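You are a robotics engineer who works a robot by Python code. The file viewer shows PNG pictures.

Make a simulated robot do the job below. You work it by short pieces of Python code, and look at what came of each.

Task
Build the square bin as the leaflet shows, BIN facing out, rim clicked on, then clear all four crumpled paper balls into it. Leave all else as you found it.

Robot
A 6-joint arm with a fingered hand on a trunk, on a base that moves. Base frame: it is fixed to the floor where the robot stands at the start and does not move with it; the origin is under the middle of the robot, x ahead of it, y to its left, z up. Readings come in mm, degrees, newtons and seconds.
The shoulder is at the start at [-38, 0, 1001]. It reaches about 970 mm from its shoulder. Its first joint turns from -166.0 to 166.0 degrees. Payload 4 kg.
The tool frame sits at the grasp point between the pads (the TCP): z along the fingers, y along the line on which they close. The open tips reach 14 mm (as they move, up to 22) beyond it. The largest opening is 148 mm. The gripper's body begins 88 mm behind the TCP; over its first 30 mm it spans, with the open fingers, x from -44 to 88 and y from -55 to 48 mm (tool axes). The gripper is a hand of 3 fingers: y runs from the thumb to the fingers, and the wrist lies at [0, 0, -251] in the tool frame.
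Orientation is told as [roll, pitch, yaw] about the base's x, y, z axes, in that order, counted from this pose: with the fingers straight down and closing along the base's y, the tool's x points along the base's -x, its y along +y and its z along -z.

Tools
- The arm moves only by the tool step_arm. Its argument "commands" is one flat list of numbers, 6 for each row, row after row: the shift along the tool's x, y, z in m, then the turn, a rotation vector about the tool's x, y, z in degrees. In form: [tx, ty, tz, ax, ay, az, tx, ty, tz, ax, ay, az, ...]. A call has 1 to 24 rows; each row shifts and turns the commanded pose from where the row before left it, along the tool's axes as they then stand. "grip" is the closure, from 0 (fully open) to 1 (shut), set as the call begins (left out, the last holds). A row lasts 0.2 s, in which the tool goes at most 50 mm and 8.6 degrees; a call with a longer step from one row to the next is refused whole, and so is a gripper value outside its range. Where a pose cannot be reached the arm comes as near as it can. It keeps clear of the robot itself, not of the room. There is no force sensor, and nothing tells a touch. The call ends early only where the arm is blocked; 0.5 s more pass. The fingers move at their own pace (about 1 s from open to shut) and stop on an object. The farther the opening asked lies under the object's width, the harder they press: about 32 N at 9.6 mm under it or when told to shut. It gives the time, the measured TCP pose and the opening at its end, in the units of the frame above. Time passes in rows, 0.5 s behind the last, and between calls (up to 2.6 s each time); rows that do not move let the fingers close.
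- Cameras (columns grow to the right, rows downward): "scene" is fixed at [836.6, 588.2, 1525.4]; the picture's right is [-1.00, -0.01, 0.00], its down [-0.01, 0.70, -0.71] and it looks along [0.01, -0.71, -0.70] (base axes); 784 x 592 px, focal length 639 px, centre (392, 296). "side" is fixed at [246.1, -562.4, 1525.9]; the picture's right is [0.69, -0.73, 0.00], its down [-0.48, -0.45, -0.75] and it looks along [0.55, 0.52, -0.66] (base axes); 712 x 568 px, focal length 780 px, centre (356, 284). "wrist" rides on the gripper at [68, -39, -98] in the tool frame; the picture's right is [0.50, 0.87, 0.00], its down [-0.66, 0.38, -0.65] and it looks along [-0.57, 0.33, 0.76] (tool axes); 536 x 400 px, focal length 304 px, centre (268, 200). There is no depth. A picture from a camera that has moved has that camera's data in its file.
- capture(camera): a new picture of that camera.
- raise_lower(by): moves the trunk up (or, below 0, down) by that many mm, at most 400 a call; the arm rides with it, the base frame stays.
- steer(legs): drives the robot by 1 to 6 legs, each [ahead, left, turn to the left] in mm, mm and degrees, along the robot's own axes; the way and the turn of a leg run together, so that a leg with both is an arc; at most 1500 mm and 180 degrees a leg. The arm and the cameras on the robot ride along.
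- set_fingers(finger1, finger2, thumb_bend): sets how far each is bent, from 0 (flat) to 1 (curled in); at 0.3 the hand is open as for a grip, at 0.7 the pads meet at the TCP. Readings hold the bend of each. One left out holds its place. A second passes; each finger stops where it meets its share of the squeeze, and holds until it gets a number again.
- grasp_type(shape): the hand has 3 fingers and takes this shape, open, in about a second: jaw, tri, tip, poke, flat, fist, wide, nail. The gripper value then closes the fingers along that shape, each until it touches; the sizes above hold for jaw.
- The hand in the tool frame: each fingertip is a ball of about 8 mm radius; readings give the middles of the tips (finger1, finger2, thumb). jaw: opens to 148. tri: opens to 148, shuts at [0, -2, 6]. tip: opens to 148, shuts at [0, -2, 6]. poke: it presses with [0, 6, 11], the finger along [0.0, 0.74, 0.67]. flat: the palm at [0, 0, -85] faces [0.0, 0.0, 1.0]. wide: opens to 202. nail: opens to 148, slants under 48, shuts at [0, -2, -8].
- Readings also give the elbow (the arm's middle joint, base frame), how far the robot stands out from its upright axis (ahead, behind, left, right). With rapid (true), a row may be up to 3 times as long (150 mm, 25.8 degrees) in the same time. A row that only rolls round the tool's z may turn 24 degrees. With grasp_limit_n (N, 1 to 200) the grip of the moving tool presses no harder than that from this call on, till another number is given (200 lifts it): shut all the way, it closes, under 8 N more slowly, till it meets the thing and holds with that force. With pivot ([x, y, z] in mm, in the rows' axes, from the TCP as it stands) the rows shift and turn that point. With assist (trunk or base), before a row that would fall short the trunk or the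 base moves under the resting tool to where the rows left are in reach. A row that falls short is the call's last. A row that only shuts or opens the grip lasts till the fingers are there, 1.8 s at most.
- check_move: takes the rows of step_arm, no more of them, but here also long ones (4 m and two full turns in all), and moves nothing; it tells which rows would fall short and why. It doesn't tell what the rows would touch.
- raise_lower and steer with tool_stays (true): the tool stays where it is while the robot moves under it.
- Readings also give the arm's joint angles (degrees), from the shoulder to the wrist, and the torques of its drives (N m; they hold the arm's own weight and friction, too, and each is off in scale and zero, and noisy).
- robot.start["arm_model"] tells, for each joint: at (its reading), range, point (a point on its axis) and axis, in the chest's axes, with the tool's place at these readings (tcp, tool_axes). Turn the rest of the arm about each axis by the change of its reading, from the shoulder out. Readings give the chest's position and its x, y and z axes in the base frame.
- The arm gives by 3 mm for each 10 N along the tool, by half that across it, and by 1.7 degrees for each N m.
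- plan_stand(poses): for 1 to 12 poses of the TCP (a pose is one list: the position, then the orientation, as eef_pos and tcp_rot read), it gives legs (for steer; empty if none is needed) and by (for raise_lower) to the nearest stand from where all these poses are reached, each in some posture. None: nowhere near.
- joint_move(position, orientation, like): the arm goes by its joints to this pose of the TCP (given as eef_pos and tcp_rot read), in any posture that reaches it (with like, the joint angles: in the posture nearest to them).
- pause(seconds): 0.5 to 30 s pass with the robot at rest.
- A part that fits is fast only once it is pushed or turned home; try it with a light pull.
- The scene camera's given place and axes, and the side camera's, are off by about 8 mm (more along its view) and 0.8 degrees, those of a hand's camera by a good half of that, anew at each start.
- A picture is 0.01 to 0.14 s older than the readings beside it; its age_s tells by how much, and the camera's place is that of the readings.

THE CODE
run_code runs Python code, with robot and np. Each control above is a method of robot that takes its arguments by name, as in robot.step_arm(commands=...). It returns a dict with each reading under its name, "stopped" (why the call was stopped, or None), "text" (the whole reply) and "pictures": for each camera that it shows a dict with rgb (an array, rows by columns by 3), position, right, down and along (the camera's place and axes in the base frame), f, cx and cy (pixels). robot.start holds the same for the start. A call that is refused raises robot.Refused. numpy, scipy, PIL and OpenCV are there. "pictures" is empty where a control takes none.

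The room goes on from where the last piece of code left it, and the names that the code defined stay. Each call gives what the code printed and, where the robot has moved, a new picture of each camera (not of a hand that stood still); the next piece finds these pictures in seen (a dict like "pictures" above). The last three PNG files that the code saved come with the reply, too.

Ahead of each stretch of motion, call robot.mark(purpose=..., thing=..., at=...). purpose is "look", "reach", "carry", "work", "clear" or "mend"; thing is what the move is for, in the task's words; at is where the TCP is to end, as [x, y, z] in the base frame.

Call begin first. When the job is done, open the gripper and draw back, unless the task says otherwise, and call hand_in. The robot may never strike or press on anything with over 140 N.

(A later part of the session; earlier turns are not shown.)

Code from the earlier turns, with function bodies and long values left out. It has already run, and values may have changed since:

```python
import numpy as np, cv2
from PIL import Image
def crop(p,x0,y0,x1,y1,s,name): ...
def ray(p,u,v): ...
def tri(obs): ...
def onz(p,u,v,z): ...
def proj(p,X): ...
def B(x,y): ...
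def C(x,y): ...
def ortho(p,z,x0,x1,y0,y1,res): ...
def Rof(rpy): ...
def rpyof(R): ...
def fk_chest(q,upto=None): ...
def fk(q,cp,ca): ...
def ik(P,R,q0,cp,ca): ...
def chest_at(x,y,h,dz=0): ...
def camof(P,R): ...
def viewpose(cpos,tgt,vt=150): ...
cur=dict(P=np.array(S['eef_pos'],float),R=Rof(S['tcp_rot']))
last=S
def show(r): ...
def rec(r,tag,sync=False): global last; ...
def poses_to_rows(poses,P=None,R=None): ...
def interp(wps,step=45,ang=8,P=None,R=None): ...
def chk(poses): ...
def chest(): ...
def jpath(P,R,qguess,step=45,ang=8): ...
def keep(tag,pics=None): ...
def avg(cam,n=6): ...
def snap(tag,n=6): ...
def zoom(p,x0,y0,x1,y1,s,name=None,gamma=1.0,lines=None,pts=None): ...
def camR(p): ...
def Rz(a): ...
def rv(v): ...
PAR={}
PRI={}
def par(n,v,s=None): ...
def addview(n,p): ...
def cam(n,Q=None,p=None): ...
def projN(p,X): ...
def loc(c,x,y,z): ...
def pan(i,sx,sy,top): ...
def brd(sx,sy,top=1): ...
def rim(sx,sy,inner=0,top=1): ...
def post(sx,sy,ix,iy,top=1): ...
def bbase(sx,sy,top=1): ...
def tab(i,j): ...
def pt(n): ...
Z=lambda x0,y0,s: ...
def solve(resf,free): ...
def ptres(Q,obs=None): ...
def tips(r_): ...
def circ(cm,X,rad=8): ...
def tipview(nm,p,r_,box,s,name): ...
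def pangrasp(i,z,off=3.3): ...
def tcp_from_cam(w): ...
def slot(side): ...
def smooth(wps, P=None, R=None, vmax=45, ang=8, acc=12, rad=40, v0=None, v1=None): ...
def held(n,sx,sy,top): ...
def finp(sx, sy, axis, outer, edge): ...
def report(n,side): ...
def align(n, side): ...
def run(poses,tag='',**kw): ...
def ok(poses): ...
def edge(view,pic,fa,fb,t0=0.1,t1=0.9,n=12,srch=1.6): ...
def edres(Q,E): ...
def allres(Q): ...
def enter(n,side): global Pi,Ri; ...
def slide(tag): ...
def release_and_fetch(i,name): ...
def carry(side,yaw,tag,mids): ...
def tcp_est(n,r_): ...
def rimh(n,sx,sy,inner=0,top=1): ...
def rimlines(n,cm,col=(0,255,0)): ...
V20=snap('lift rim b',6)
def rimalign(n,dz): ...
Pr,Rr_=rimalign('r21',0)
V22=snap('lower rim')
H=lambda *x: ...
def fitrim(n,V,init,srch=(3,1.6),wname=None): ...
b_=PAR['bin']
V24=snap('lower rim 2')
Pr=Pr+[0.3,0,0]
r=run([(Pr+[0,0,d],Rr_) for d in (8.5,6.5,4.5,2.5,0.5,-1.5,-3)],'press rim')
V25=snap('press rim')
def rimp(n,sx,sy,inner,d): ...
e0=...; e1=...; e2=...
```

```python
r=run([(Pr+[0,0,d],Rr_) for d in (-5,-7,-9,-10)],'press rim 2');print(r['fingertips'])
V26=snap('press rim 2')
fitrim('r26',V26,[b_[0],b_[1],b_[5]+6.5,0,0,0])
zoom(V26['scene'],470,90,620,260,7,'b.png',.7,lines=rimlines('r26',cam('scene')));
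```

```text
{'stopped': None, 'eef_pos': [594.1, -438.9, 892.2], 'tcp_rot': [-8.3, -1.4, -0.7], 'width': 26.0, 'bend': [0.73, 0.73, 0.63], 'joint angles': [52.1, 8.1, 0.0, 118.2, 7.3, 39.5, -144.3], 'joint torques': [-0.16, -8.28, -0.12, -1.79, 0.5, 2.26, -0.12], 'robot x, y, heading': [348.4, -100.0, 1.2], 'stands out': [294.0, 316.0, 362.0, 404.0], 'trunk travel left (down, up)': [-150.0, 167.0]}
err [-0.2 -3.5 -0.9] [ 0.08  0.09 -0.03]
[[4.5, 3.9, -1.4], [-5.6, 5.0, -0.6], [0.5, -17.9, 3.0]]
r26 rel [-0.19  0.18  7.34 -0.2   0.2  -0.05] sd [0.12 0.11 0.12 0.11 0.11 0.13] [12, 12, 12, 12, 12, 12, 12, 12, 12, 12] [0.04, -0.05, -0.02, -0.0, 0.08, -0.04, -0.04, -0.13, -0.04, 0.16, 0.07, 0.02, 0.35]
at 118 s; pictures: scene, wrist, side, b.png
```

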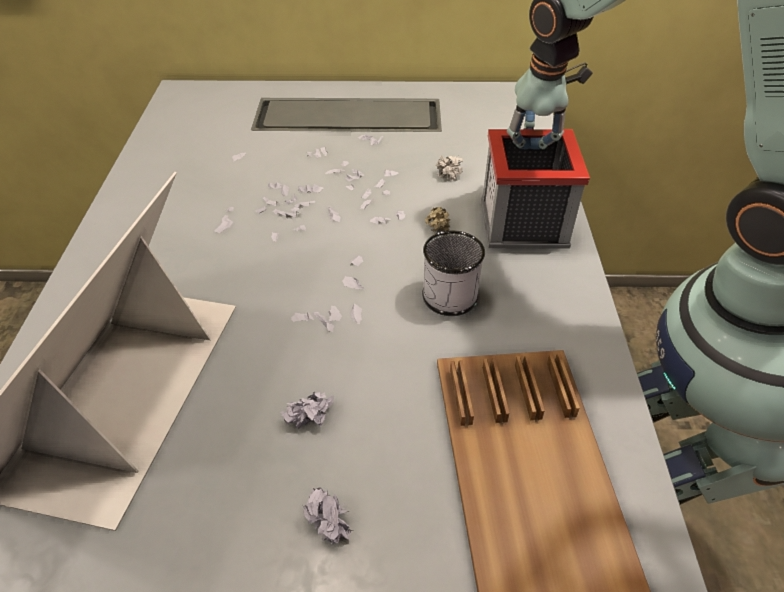

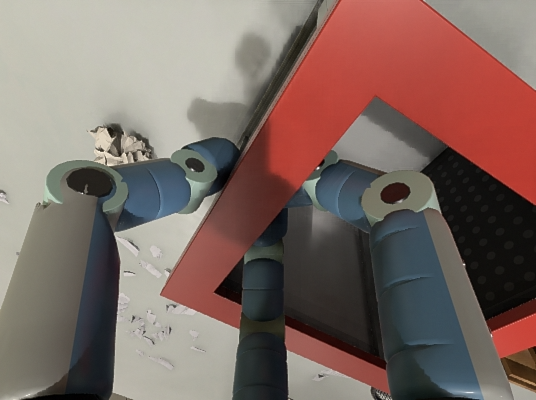

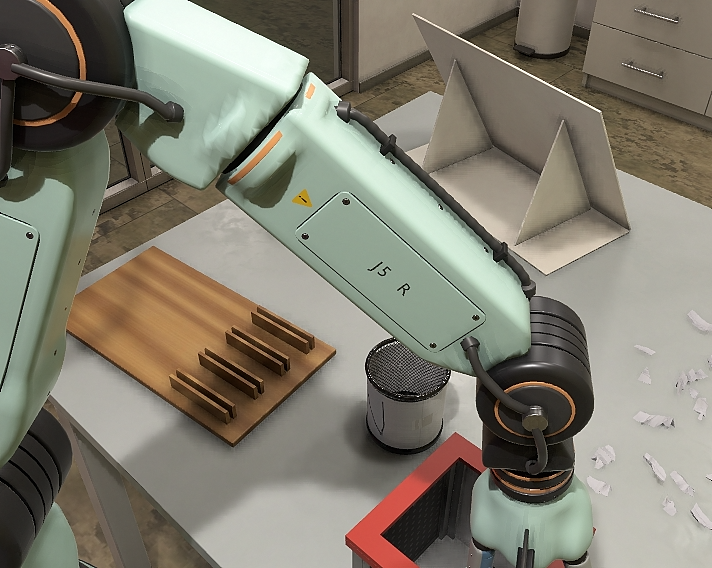

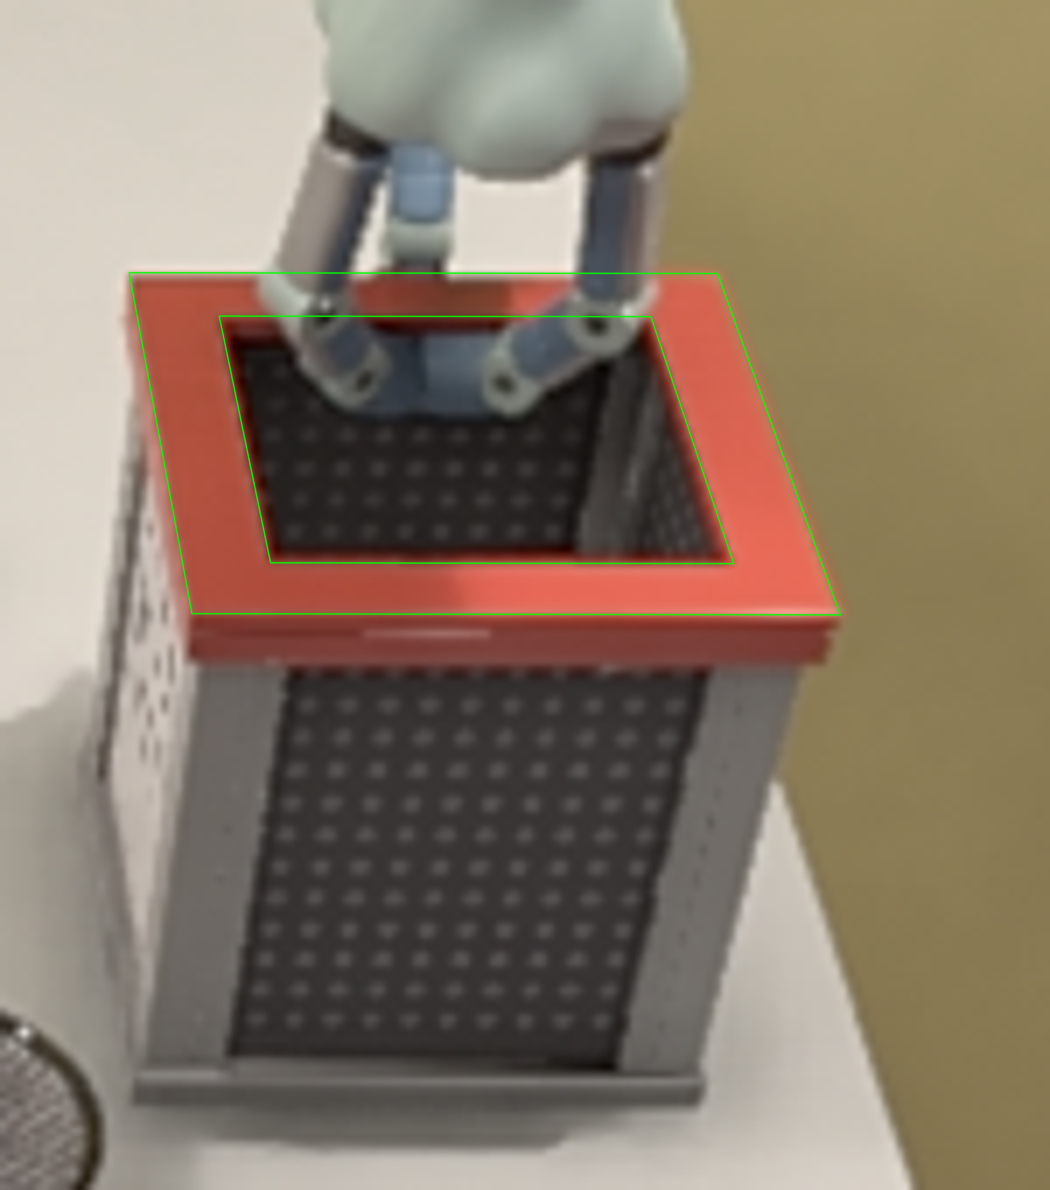

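```python
robot.mark(purpose='work',thing='rim',at=[float(Pr[0]),float(Pr[1]-1.5),float(Pr[2]-4)])
r=run([(Pr+[0,-1,-8.5],Rr_),(Pr+[0,-1.5,-6.5],Rr_),(Pr+[0,-1.5,-4],Rr_)],'pull rim');print(r['fingertips'])
V27=snap('pull rim')
fitrim('r27',V27,[b_[0],b_[1],b_[5]+9,-1,0,0])
A=np.hstack([zoom(V26['scene'],475,115,605,255,6,None,.7),zoom(V27['scene'],475,115,605,255,6,None,.7)]);Image.fromarray(A).save('a.png')
A=np.vstack([zoom(V26['wrist'],150,60,536,400,2,None,.45),zoom(V27['wrist'],150,60,536,400,2,None,.45)]);Image.fromarray(A).save('b.png')
```

```text
{'stopped': None, 'eef_pos': [593.4, -438.3, 895.0], 'tcp_rot': [-7.8, -1.4, -0.7], 'width': 24.9, 'bend': [0.73, 0.73, 0.63], 'joint angles': [52.2, 8.1, 0.0, 117.8, 7.4, 40.4, -144.5], 'joint torques': [0.4, -11.05, 0.1, -4.44, -0.11, -0.04, -0.02], 'robot x, y, heading': [348.4, -99.8, 1.2], 'stands out': [294.0, 316.0, 362.0, 404.0], 'trunk travel left (down, up)': [-150.0, 167.0]}
err [-0.9 -1.4 -4.1] [ 0.58  0.08 -0.02]
[[4.5, 3.9, -1.4], [-5.3, 5.5, -0.7], [0.6, -16.8, 4.1]]
r27 rel [-0.19  1.86  7.84 -0.74  0.22 -0.09] sd [0.12 0.11 0.12 0.12 0.11 0.13] [12, 12, 12, 12, 12, 12, 12, 12, 12, 12] [0.05, -0.07, -0.01, -0.01, 0.1, -0.04, -0.06, -0.12, -0.08, 0.21, 0.6, -0.07, 0.25]
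at 119 s; pictures: scene, wrist, side, a.png, b.png
```

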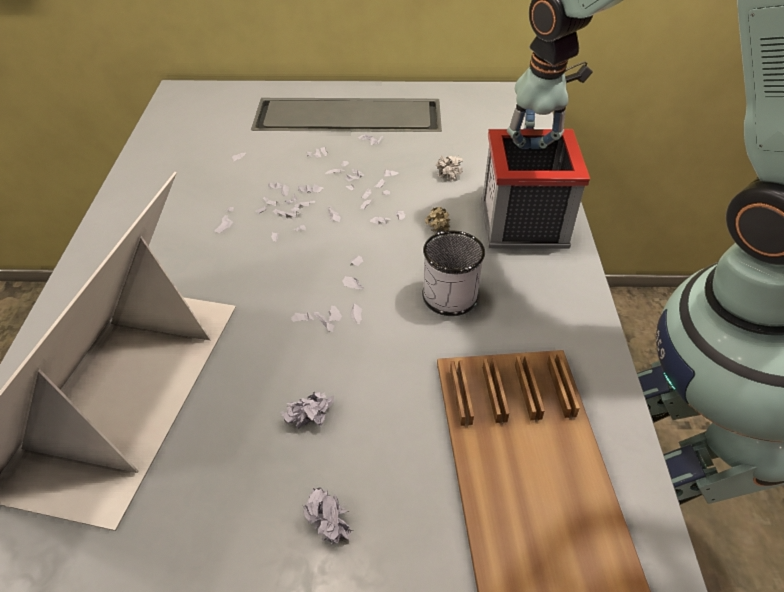

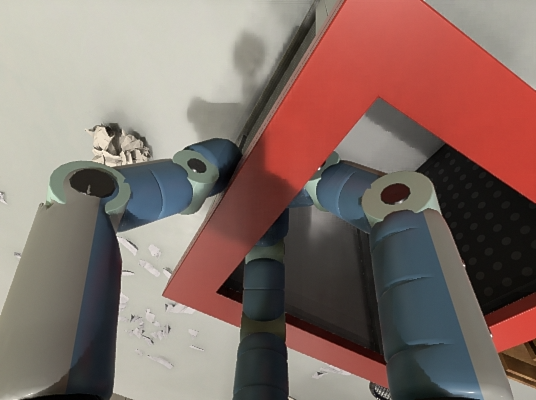

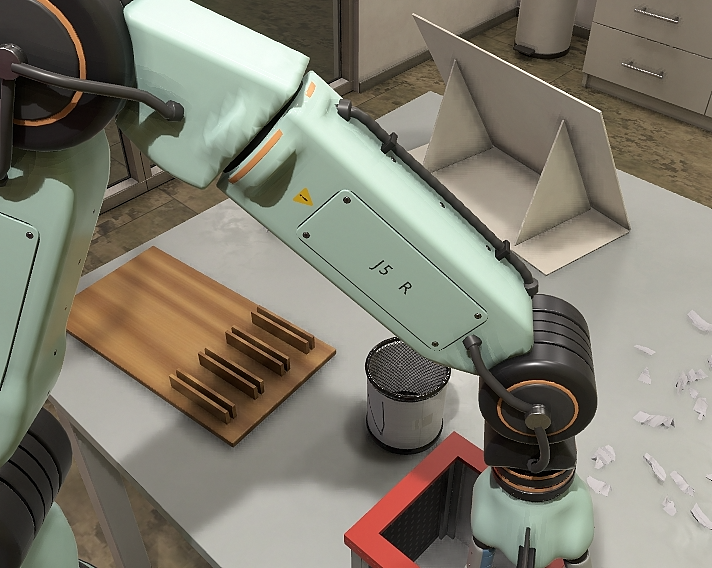

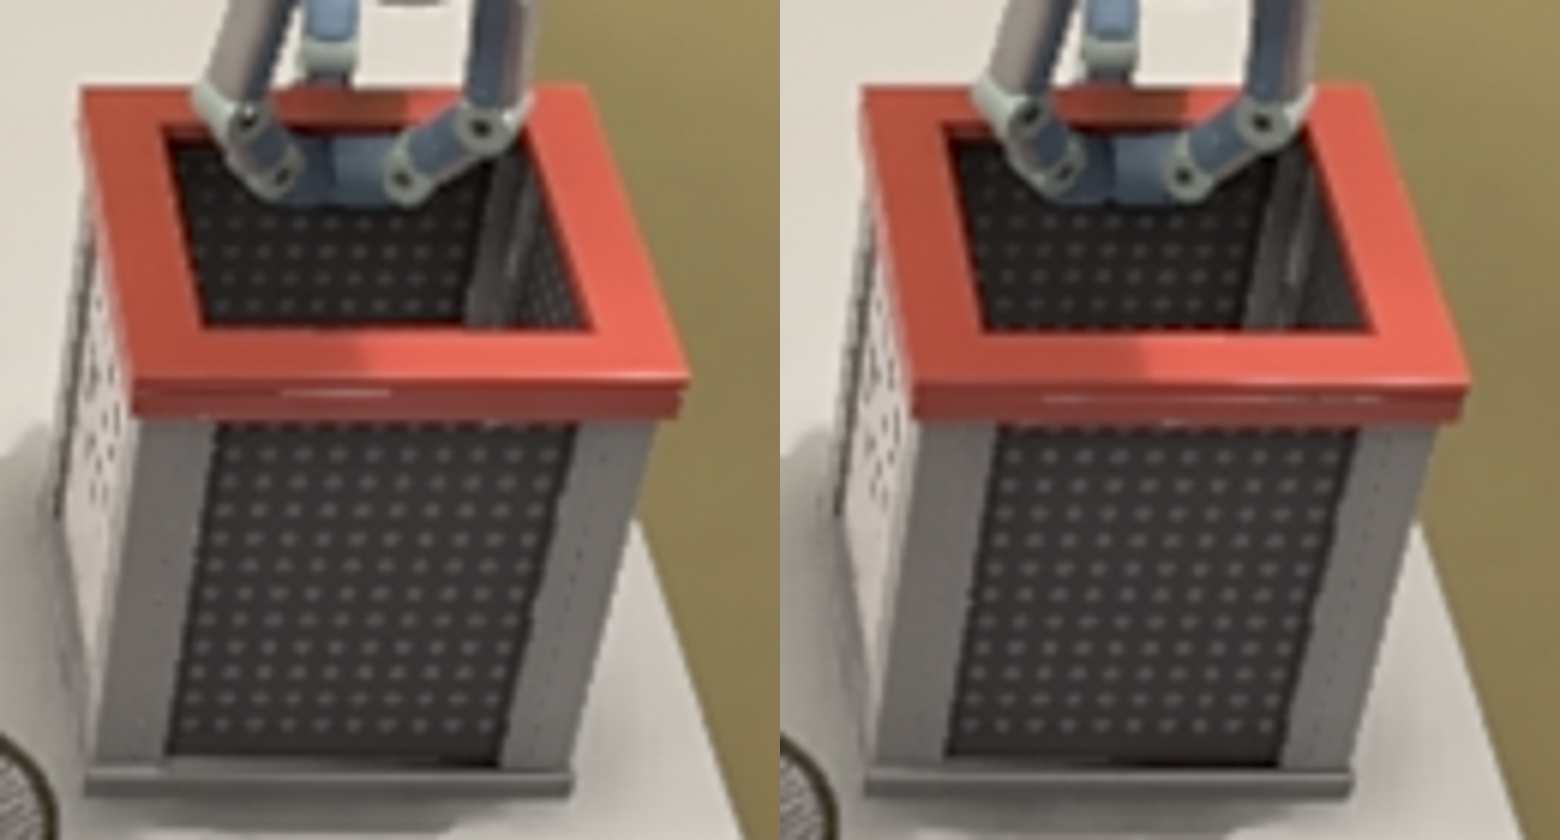

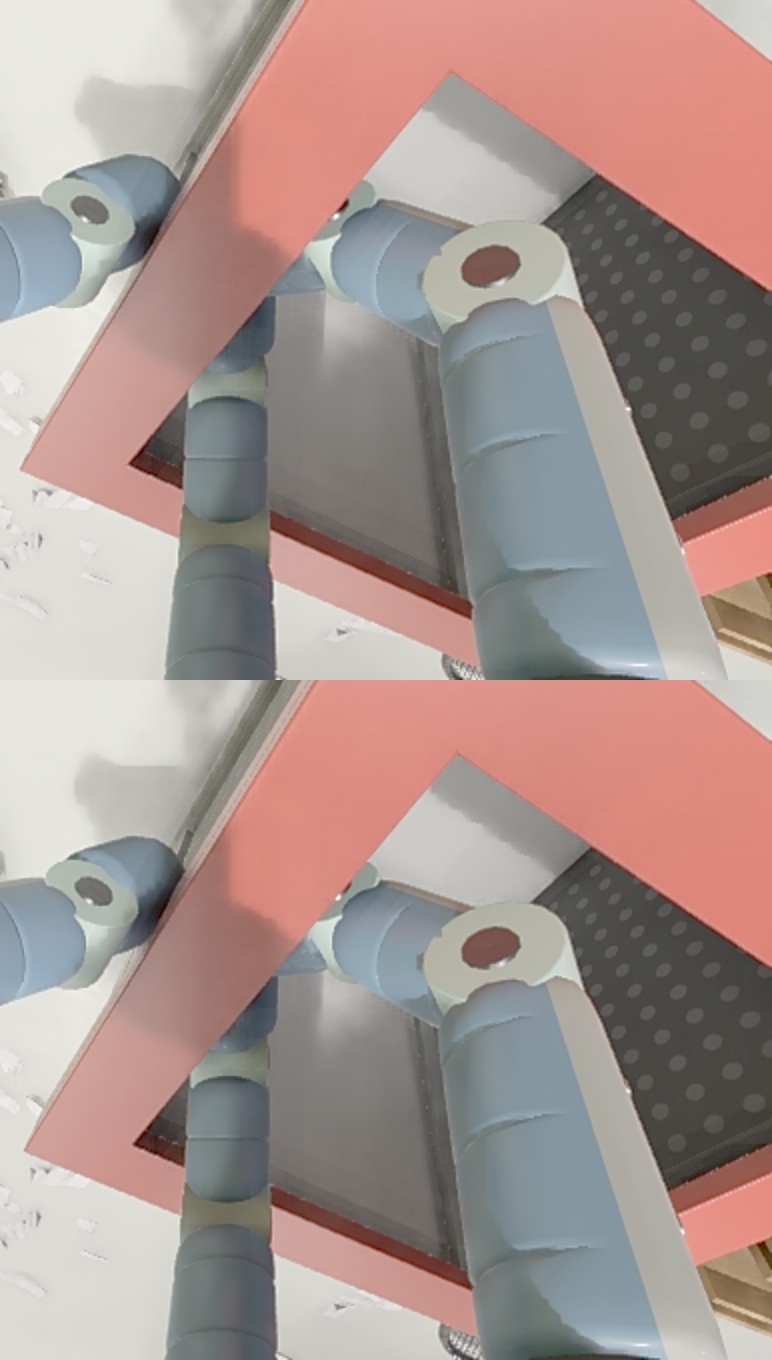

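```python
r=rec(robot.set_fingers(thumb_bend=0.54),'thumb off');print(r['fingertips'])
V28=snap('thumb off',4);fitrim('r28',V28,PAR['r27'])
P=cur['P'].copy()
r=run([(P+[0,1,1.5],Rr_),(P+[0,2,3],Rr_),(P+[0,3,4.5],Rr_)],'pull rim 2');print(r['fingertips'])
V29=snap('pull rim 2')
fitrim('r29',V29,PAR['r27']+[0,2,1.5,-1,0,0])
A=np.hstack([zoom(V26['scene'],475,115,605,255,6,None,.7),zoom(V29['scene'],475,115,605,255,6,None,.7)]);Image.fromarray(A).save('a.png')
A=np.vstack([zoom(V28['wrist'],150,0,536,400,1.7,None,.45),zoom(V29['wrist'],150,0,536,400,1.7,None,.45)]);Image.fromarray(A).save('b.png')
```

```text
{'stopped': None, 'eef_pos': [593.7, -437.0, 897.7], 'tcp_rot': [-8.2, -1.5, -0.9], 'width': 17.1, 'bend': [0.75, 0.75, 0.54], 'joint angles': [52.1, 7.7, 0.0, 118.0, 7.2, 40.2, -144.0], 'joint torques': [1.34, -9.9, -0.09, -5.68, -0.5, -1.5, -0.05], 'robot x, y, heading': [348.4, -99.9, 1.2], 'stands out': [294.0, 316.0, 363.0, 412.0], 'trunk travel left (down, up)': [-150.0, 167.0]}
[[5.1, -4.5, -4.1], [-4.2, -5.4, -3.2], [0.3, -35.4, 4.5]]
r28 rel [ 0.03 15.39 10.71 -2.82 -0.37  0.3 ] sd [0.14 0.55 0.31 0.13 0.18 0.3 ] [1, 5, 0, 6, 6, 8, 11, 12, 11, 4] [-0.26, 0.11, 0.22, -0.26, 0.07, 0.2, -0.05, -0.25, 0.78, -0.68]
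{'stopped': None, 'eef_pos': [592.7, -434.7, 901.0], 'tcp_rot': [-8.3, -1.5, -0.8], 'width': 18.4, 'bend': [0.75, 0.75, 0.54], 'joint angles': [52.0, 7.1, 0.0, 118.1, 7.0, 40.8, -143.8], 'joint torques': [0.91, -9.81, -0.12, -4.47, -0.32, -0.4, -0.05], 'robot x, y, heading': [348.4, -99.9, 1.2], 'stands out': [294.0, 316.0, 363.0, 411.0], 'trunk travel left (down, up)': [-150.0, 167.0]}
err [-1.6 -0.8 -2.6] [ 0.08 -0.01 -0.13]
[[4.6, -6.8, -4.1], [-4.3, -6.0, -4.5], [0.4, -36.7, 5.9]]
r29 rel [-0.68 19.92 11.61 -3.79  0.83  0.84] sd [0.15 0.26 0.24 0.18 0.18 0.28] [3, 4, 1, 6, 6, 0, 11, 8, 10, 0] [-0.46, 0.41, 0.06, -0.03, 0.26, -0.22, 0.04, 0.78, -0.68]
at 121 s; pictures: scene, wrist, side, a.png, b.png
```

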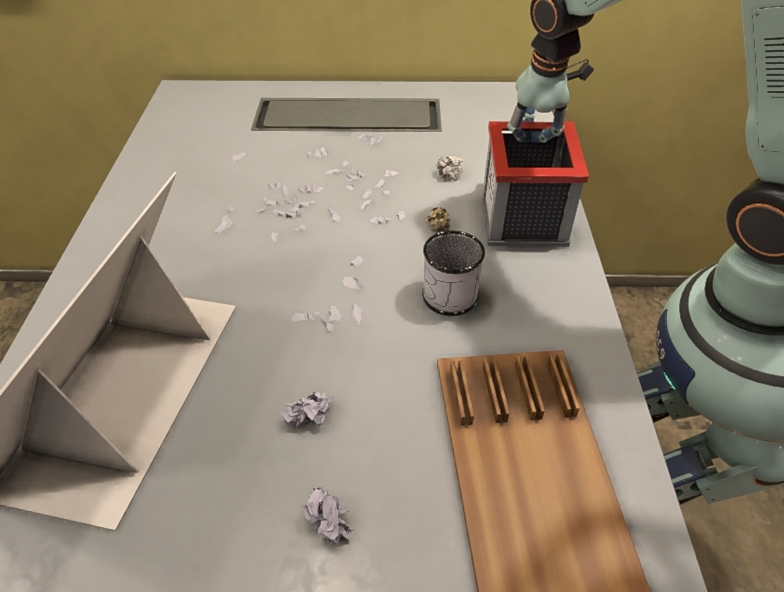

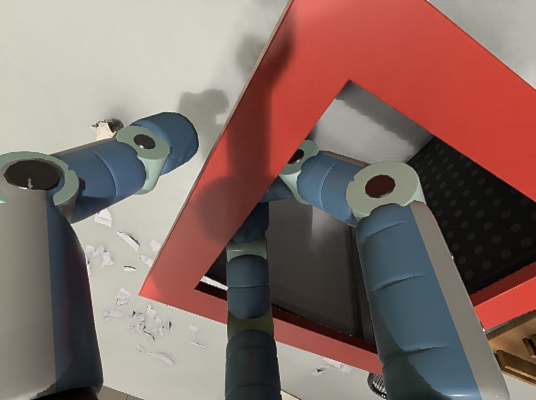

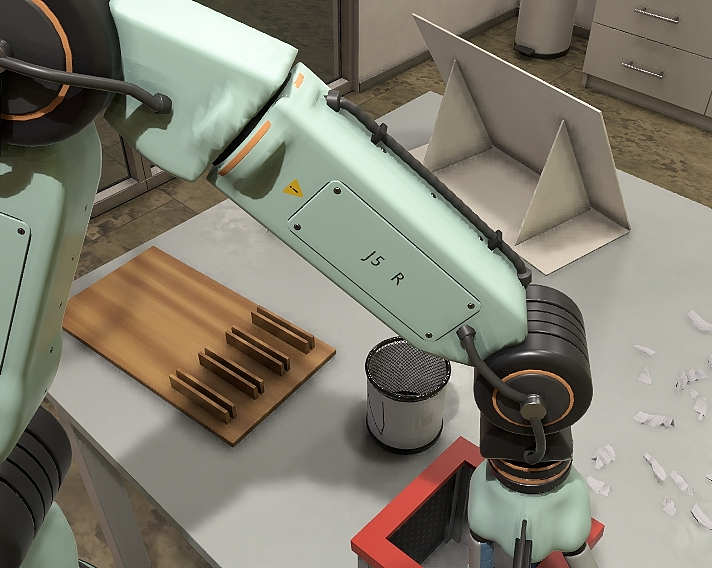

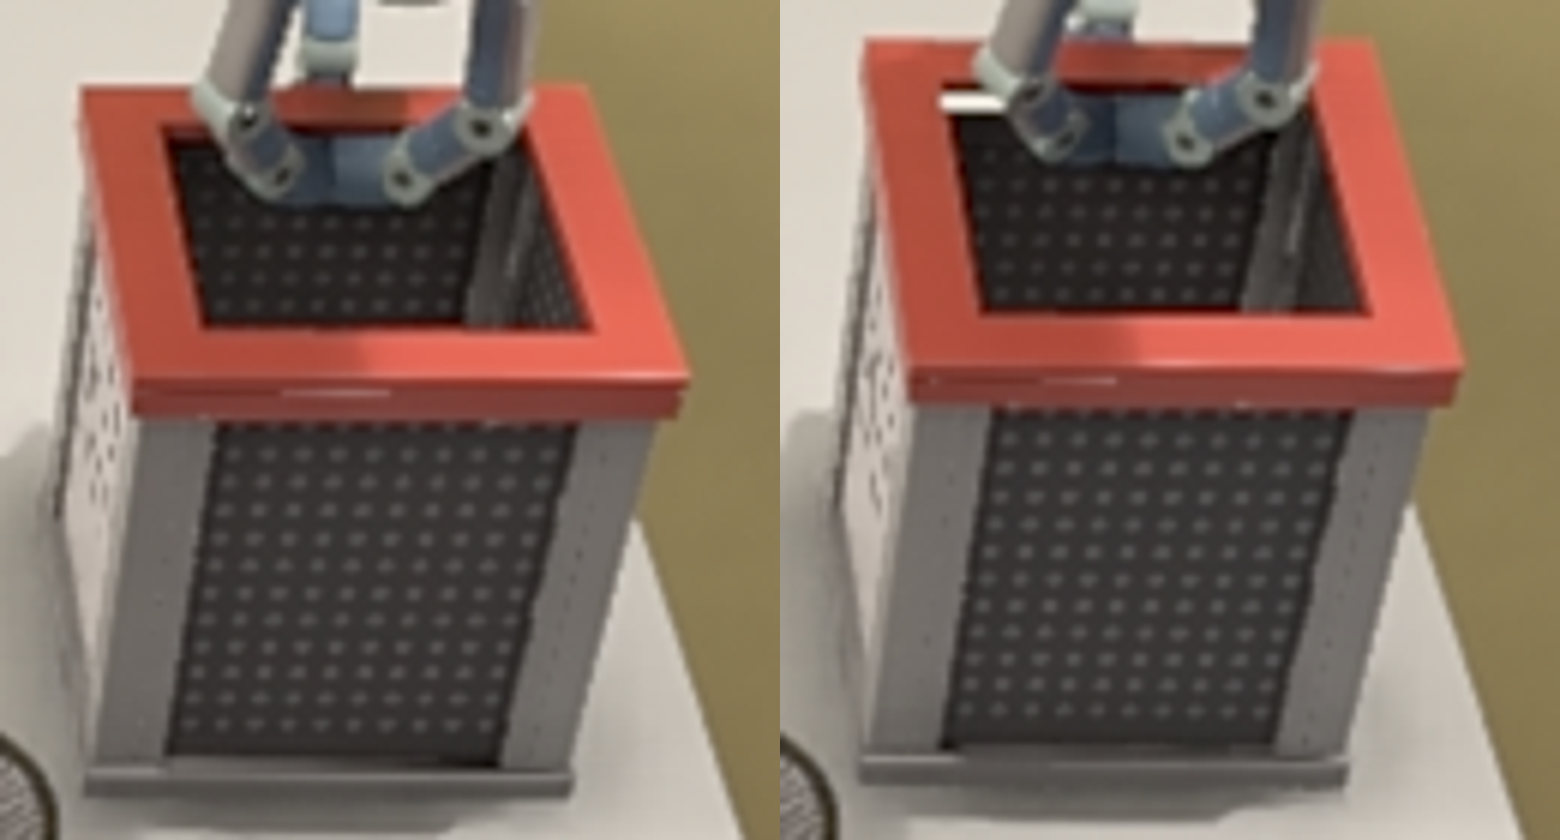

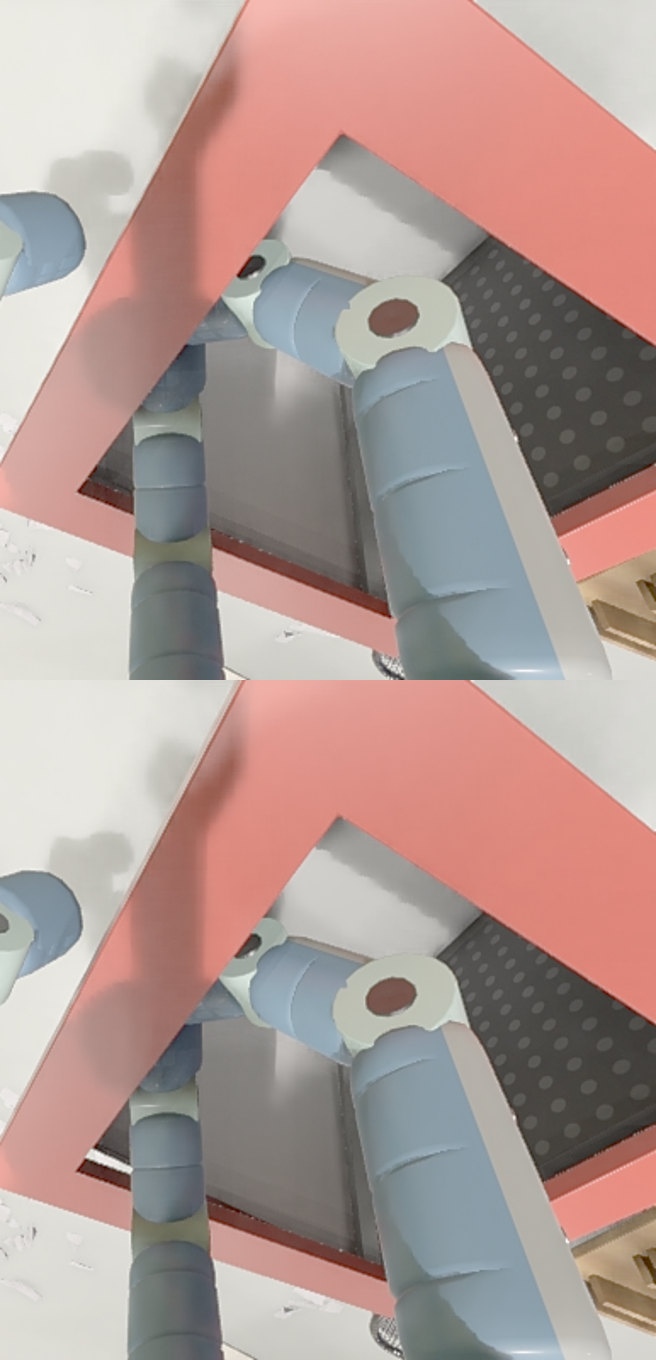

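```python
zoom(V29['side'],330,400,630,568,4.5,'a.png',.7)
zoom(V29['scene'],470,100,610,260,8,'b.png',.7)
zoom(V29['wrist'],100,0,536,400,3,'c.png',.5);
```

```text
at 121 s; pictures: a.png, b.png, c.png
```

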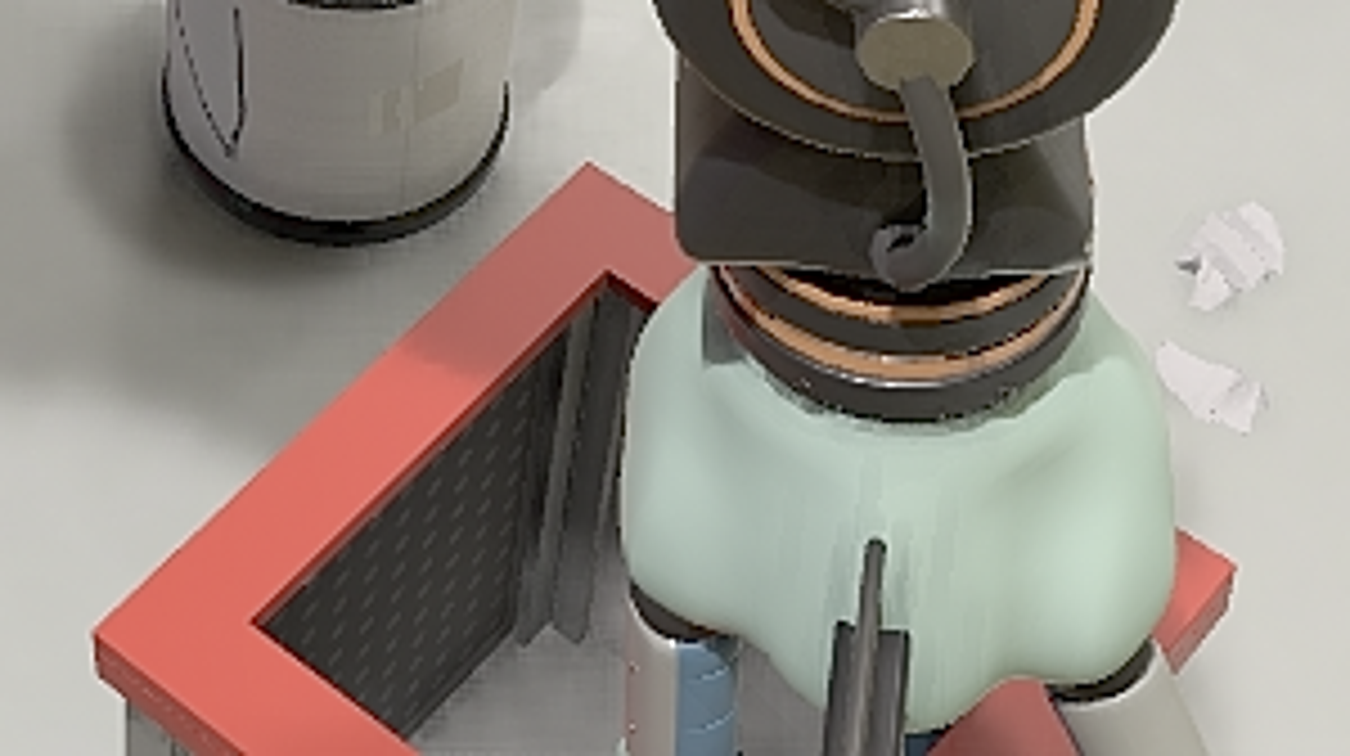

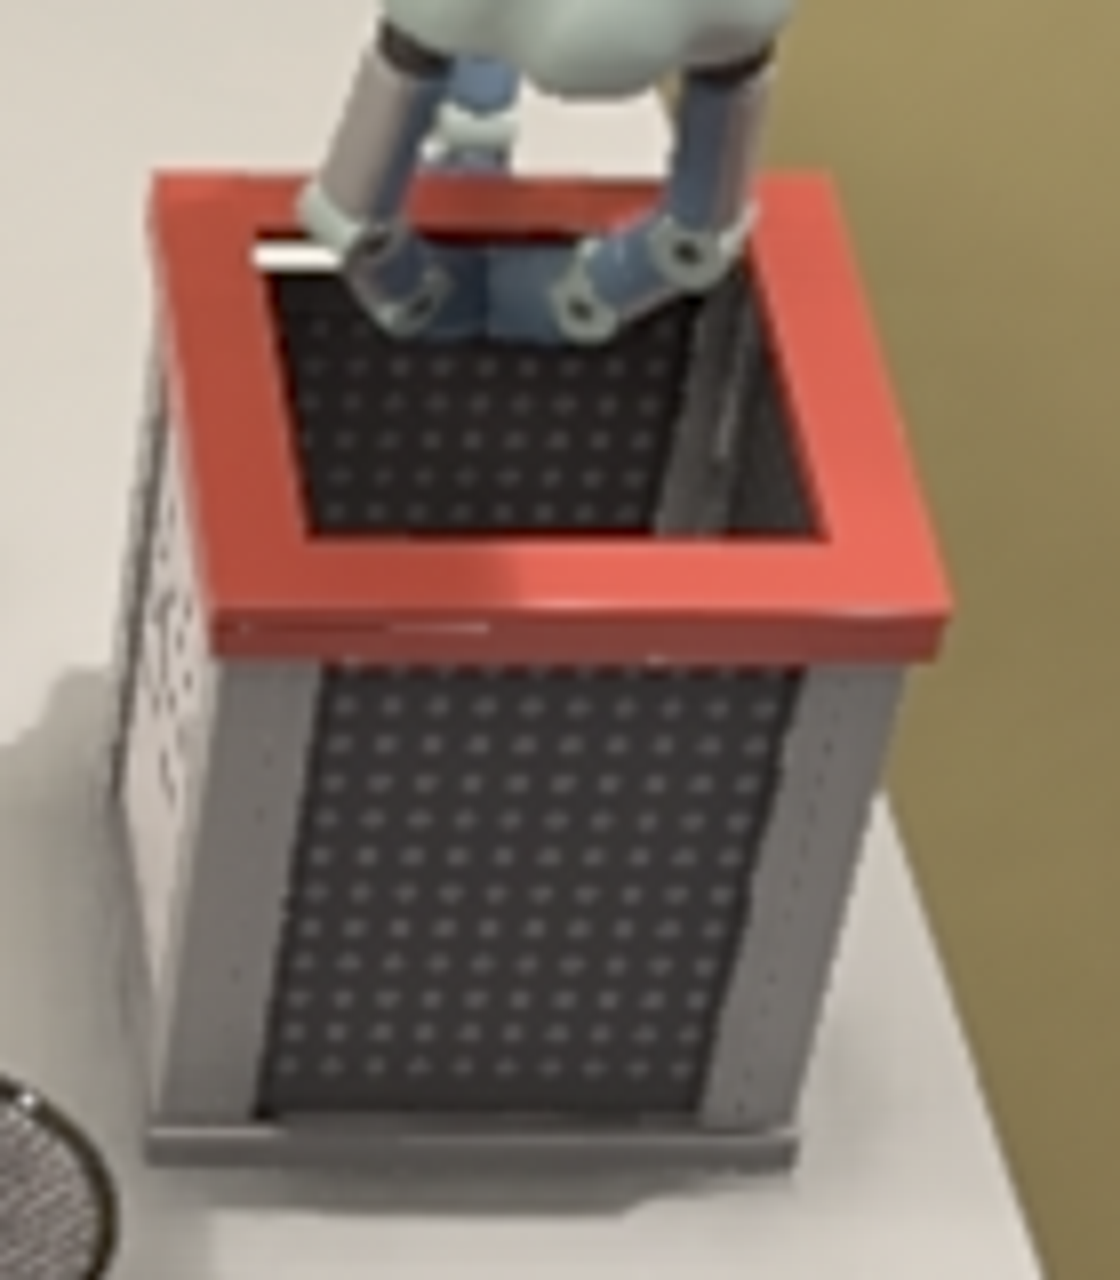

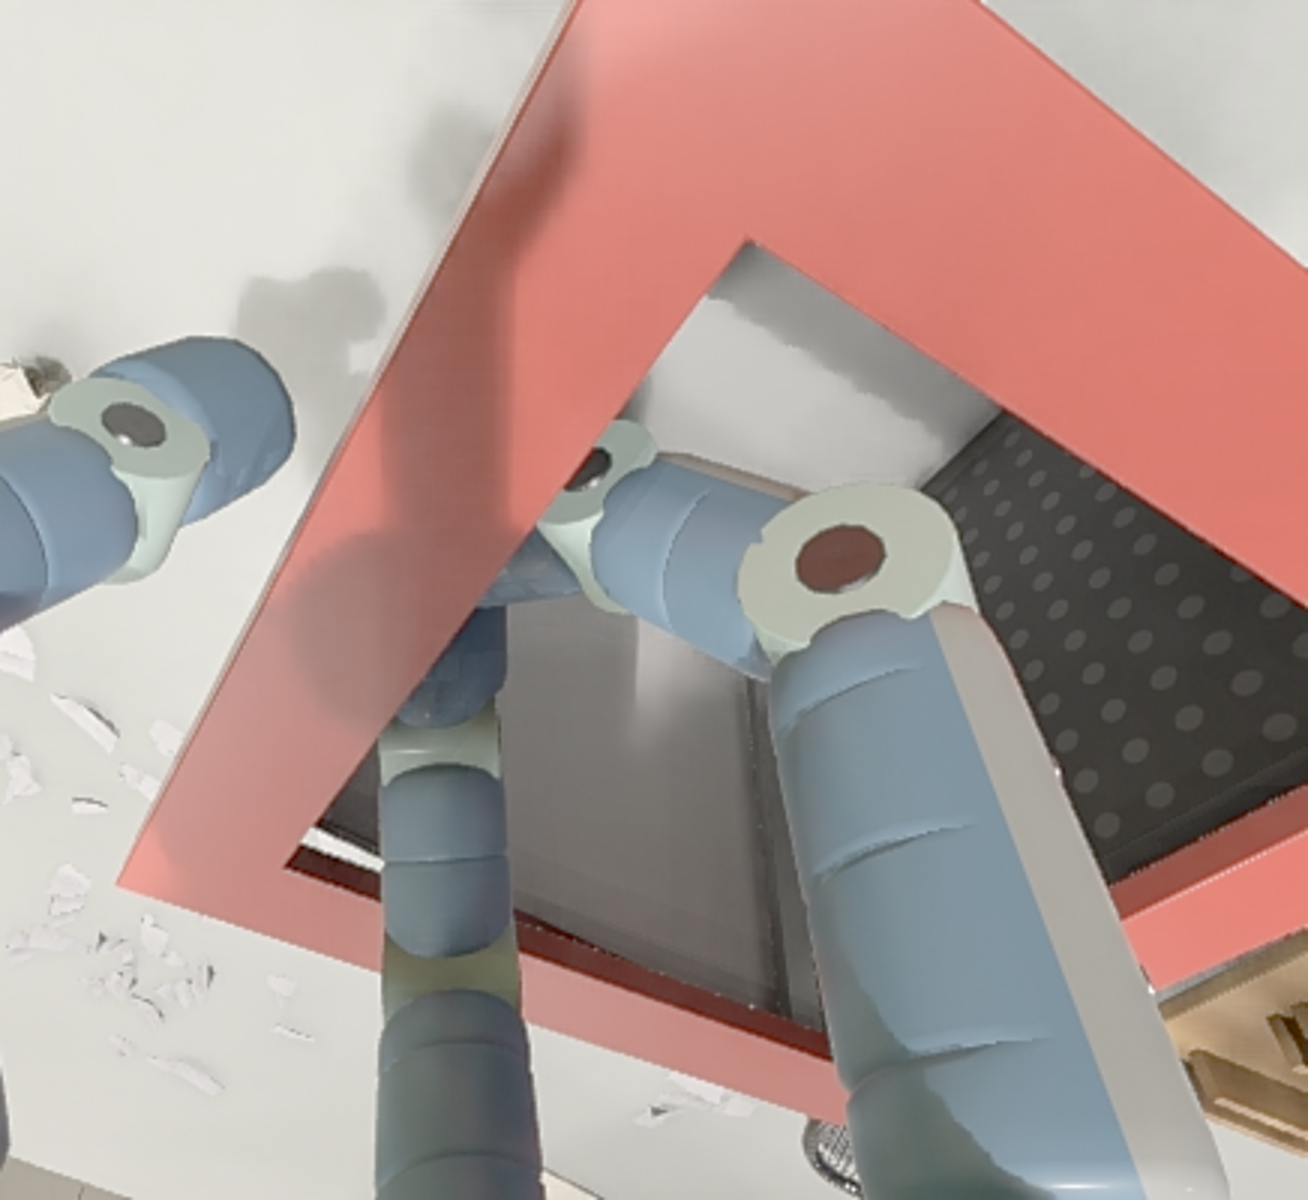

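```python
BIN0=PAR['bin'].copy()
a=Z(330,400,4.5);b=Z(470,100,8);c=Z(100,0,3);H=lambda *x:rimh('r29',*x);par('r29',[593,-382,918,-4,0,0],50)
addview('w29',V29['wrist'])
o29=[('side',H(-1,1),a(93,635)),('side',H(1,1),a(588,161)),('side',H(-1,1,1),a(250,623)),('side',H(1,1,1),a(609,270)),('side',H(1,-1),a(1238,568)),
('scene',H(1,-1),b(155,174)),('scene',H(-1,-1),b(831,175)),('scene',H(-1,1),b(953,612)),('scene',H(1,1),b(215,607)),('scene',H(1,-1,1),b(253,229)),('scene',H(-1,1,1),b(831,542)),('scene',H(1,1,1),b(306,540)),
('w29',H(-1,-1,1),c(748,237)),('w29',H(1,-1,1),c(283,867)),('w29',H(1,-1),c(116,883))]
solve(lambda Q:ptres(Q,o29)/.4,['r29','v_w29']);print('rim',PAR['r29'].round(2),np.abs(ptres(PAR,o29)).max())
def bpt(n,x,y,z):
    def f(Q):
        c=Q[n];return c[:3]+rv([c[3],c[4],0])@Rz(c[5])@np.array([x,y,z])
    return f
ao=BIN0[3];hb=BIN0[5]-BIN0[7];af=ao-BIN0[4];al=af-PAR['fin'][0]
def binedges(n,V,s):
    sc_,sd_=V['scene'],V['side'];Bp=lambda *x:bpt(n,*x)
    return [edge('scene',sc_,Bp(-ao,ao,-20),Bp(-ao,ao,-hb),.05,.6,srch=s),edge('scene',sc_,Bp(al,ao,-20),Bp(al,ao,-hb),.1,.9,srch=s),edge('scene',sc_,Bp(-al,ao,-20),Bp(-al,ao,-hb),.1,.9,srch=s),
      edge('scene',sc_,Bp(75,75,-hb-10.5),Bp(-75,75,-hb-10.5),.05,.45,srch=s),edge('scene',sc_,Bp(75,75,-hb-10.5),Bp(-75,75,-hb-10.5),.55,.95,srch=s),
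      edge('side',sd_,Bp(-ao,ao,-14),Bp(-ao,ao,-32),0,1,srch=s)]
par('bref',[BIN0[0],BIN0[1],BIN0[5],0,0,BIN0[2]],50)
Eref=binedges('bref',V26,1.6);bias=[edres(PAR,[e]).mean()/np.sqrt(3/len(e[3])) for e in Eref];print(np.round(bias,2),[len(e[3]) for e in Eref])
def fitbin(n,V,init,tilt=0.01):
    par(n,init,[50,50,.05,tilt,tilt,5]);PRI[n][0][2:5]=[BIN0[5],0,0]
    for s in (2.2,1.6):
        E=binedges(n,V,s)
        sv=solve(lambda Q:np.concatenate([(edres(Q,[e])-bb*np.sqrt(3/len(e[3])))/.2 for e,bb in zip(E,bias) if len(e[3])>2]),[n])
    print(n,PAR[n].round(2),sv[n].round(2),[len(e[3]) for e in E],[round(float(edres(PAR,[e]).mean()/np.sqrt(3/len(e[3]))-bb),2) for e,bb in zip(E,bias) if len(e[3])>2])
fitbin('b29',V29,[BIN0[0]+.5,BIN0[1]-6.5,BIN0[5],0,0,0])
c_=PAR['r29'];Rr=rv([c_[3],c_[4],0])@Rz(c_[5]);print('tips in rim frame',((tips(last)+[0,1.3,1]-c_[:3])@Rr).round(1),tips(last).round(1))
for s in ((1,1),(1,-1),(-1,-1),(-1,1)): print(s,(H(*s)(PAR)-bpt('b29',s[0]*ao,s[1]*ao,0)(PAR)).round(2))
```

```text
rim [ 593.11 -381.33  917.21   -4.66    0.06   -0.28] 0.6139653734176136
[ 0.06 -0.31  0.4   0.71  0.56  0.19] [12, 12, 12, 12, 12, 12]
b29 [ 593.46 -381.9   904.62    0.     -0.     -0.31] [0.24 0.23 0.05 0.01 0.01 0.17] [12, 12, 12, 8, 10, 12] [-0.07, -0.04, -0.02, -0.03, 0.35, -0.05]
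tips in rim frame [[ -4.9 -57.1 -15. ]
 [  4.  -56.4 -14.4]
 [ -0.9 -87.7 -23. ]] [[ 587.9 -440.8  905.9]
 [ 596.8 -440.   906.4]
 [ 591.8 -471.9  900.4]]
(1, 1) [3.79 4.47 6.26]
(1, -1) [ 3.82 -3.32 18.83]
(-1, -1) [-4.48 -3.34 18.93]
(-1, 1) [-4.51  4.45  6.36]
at 121 s; pictures: none, as the robot has not moved
```

```python
P=cur['P'].copy()
robot.mark(purpose='mend',thing='rim',at=[float(x) for x in P])
r=run([(P,Rr_)],'let rim down',grip=0.6);print(r['fingertips'])
V30=snap('rim down')
fitbin('b30',V30,PAR['b29'])
def fitrim2(n,V,init,bn):
    fitrim(n,V,init);c=PAR[n];b=PAR[bn];print('   vs bin',(c-b).round(2))
fitrim2('r30',V30,PAR['b30']+[0,0,7,0,0,0],'b30')
zoom(V30['side'],330,400,630,568,4.5,'a.png',.7,lines=rimlines('r30',cam('side')))
zoom(V30['scene'],470,100,610,260,7,'b.png',.7,lines=rimlines('r30',cam('scene')));
```

```text
{'stopped': None, 'eef_pos': [592.4, -434.8, 900.9], 'tcp_rot': [-8.1, -1.6, -0.9], 'width': 59.7, 'bend': [0.54, 0.54, 0.54], 'joint angles': [52.0, 7.1, 0.0, 118.1, 7.0, 40.8, -143.9], 'joint torques': [1.23, -9.28, 0.04, -4.05, -0.01, -0.17, -0.1], 'robot x, y, heading': [348.4, -99.9, 1.2], 'stands out': [309.0, 316.0, 363.0, 411.0], 'trunk travel left (down, up)': [-150.0, 167.0]}
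err [-1.9 -0.9 -2.7] [ 0.27 -0.11 -0.23]
[[33.0, 19.0, 5.7], [-32.8, 18.2, 5.6], [-0.5, -36.8, 6.0]]
b30 [ 593.74 -381.69  904.61    0.     -0.     -0.12] [0.25 0.24 0.05 0.01 0.01 0.18] [12, 12, 12, 10, 12, 12] [-0.11, -0.01, -0.05, -0.04, 0.36, -0.11]
r30 rel [-0.2  -6.66  7.13  0.81 -0.24 -0.3 ] sd [0.14 0.11 0.15 0.13 0.13 0.15] [12, 11, 12, 11, 11, 9, 11, 12, 12, 12] [0.12, 0.12, -0.07, -0.25, -0.22, 0.92, -0.27, -0.11, -0.03, 0.13, 0.78, -0.71]
   vs bin [-0.57 -0.14  7.14  0.81 -0.24 -0.23]
at 122 s; pictures: scene, wrist, side, a.png, b.png
```

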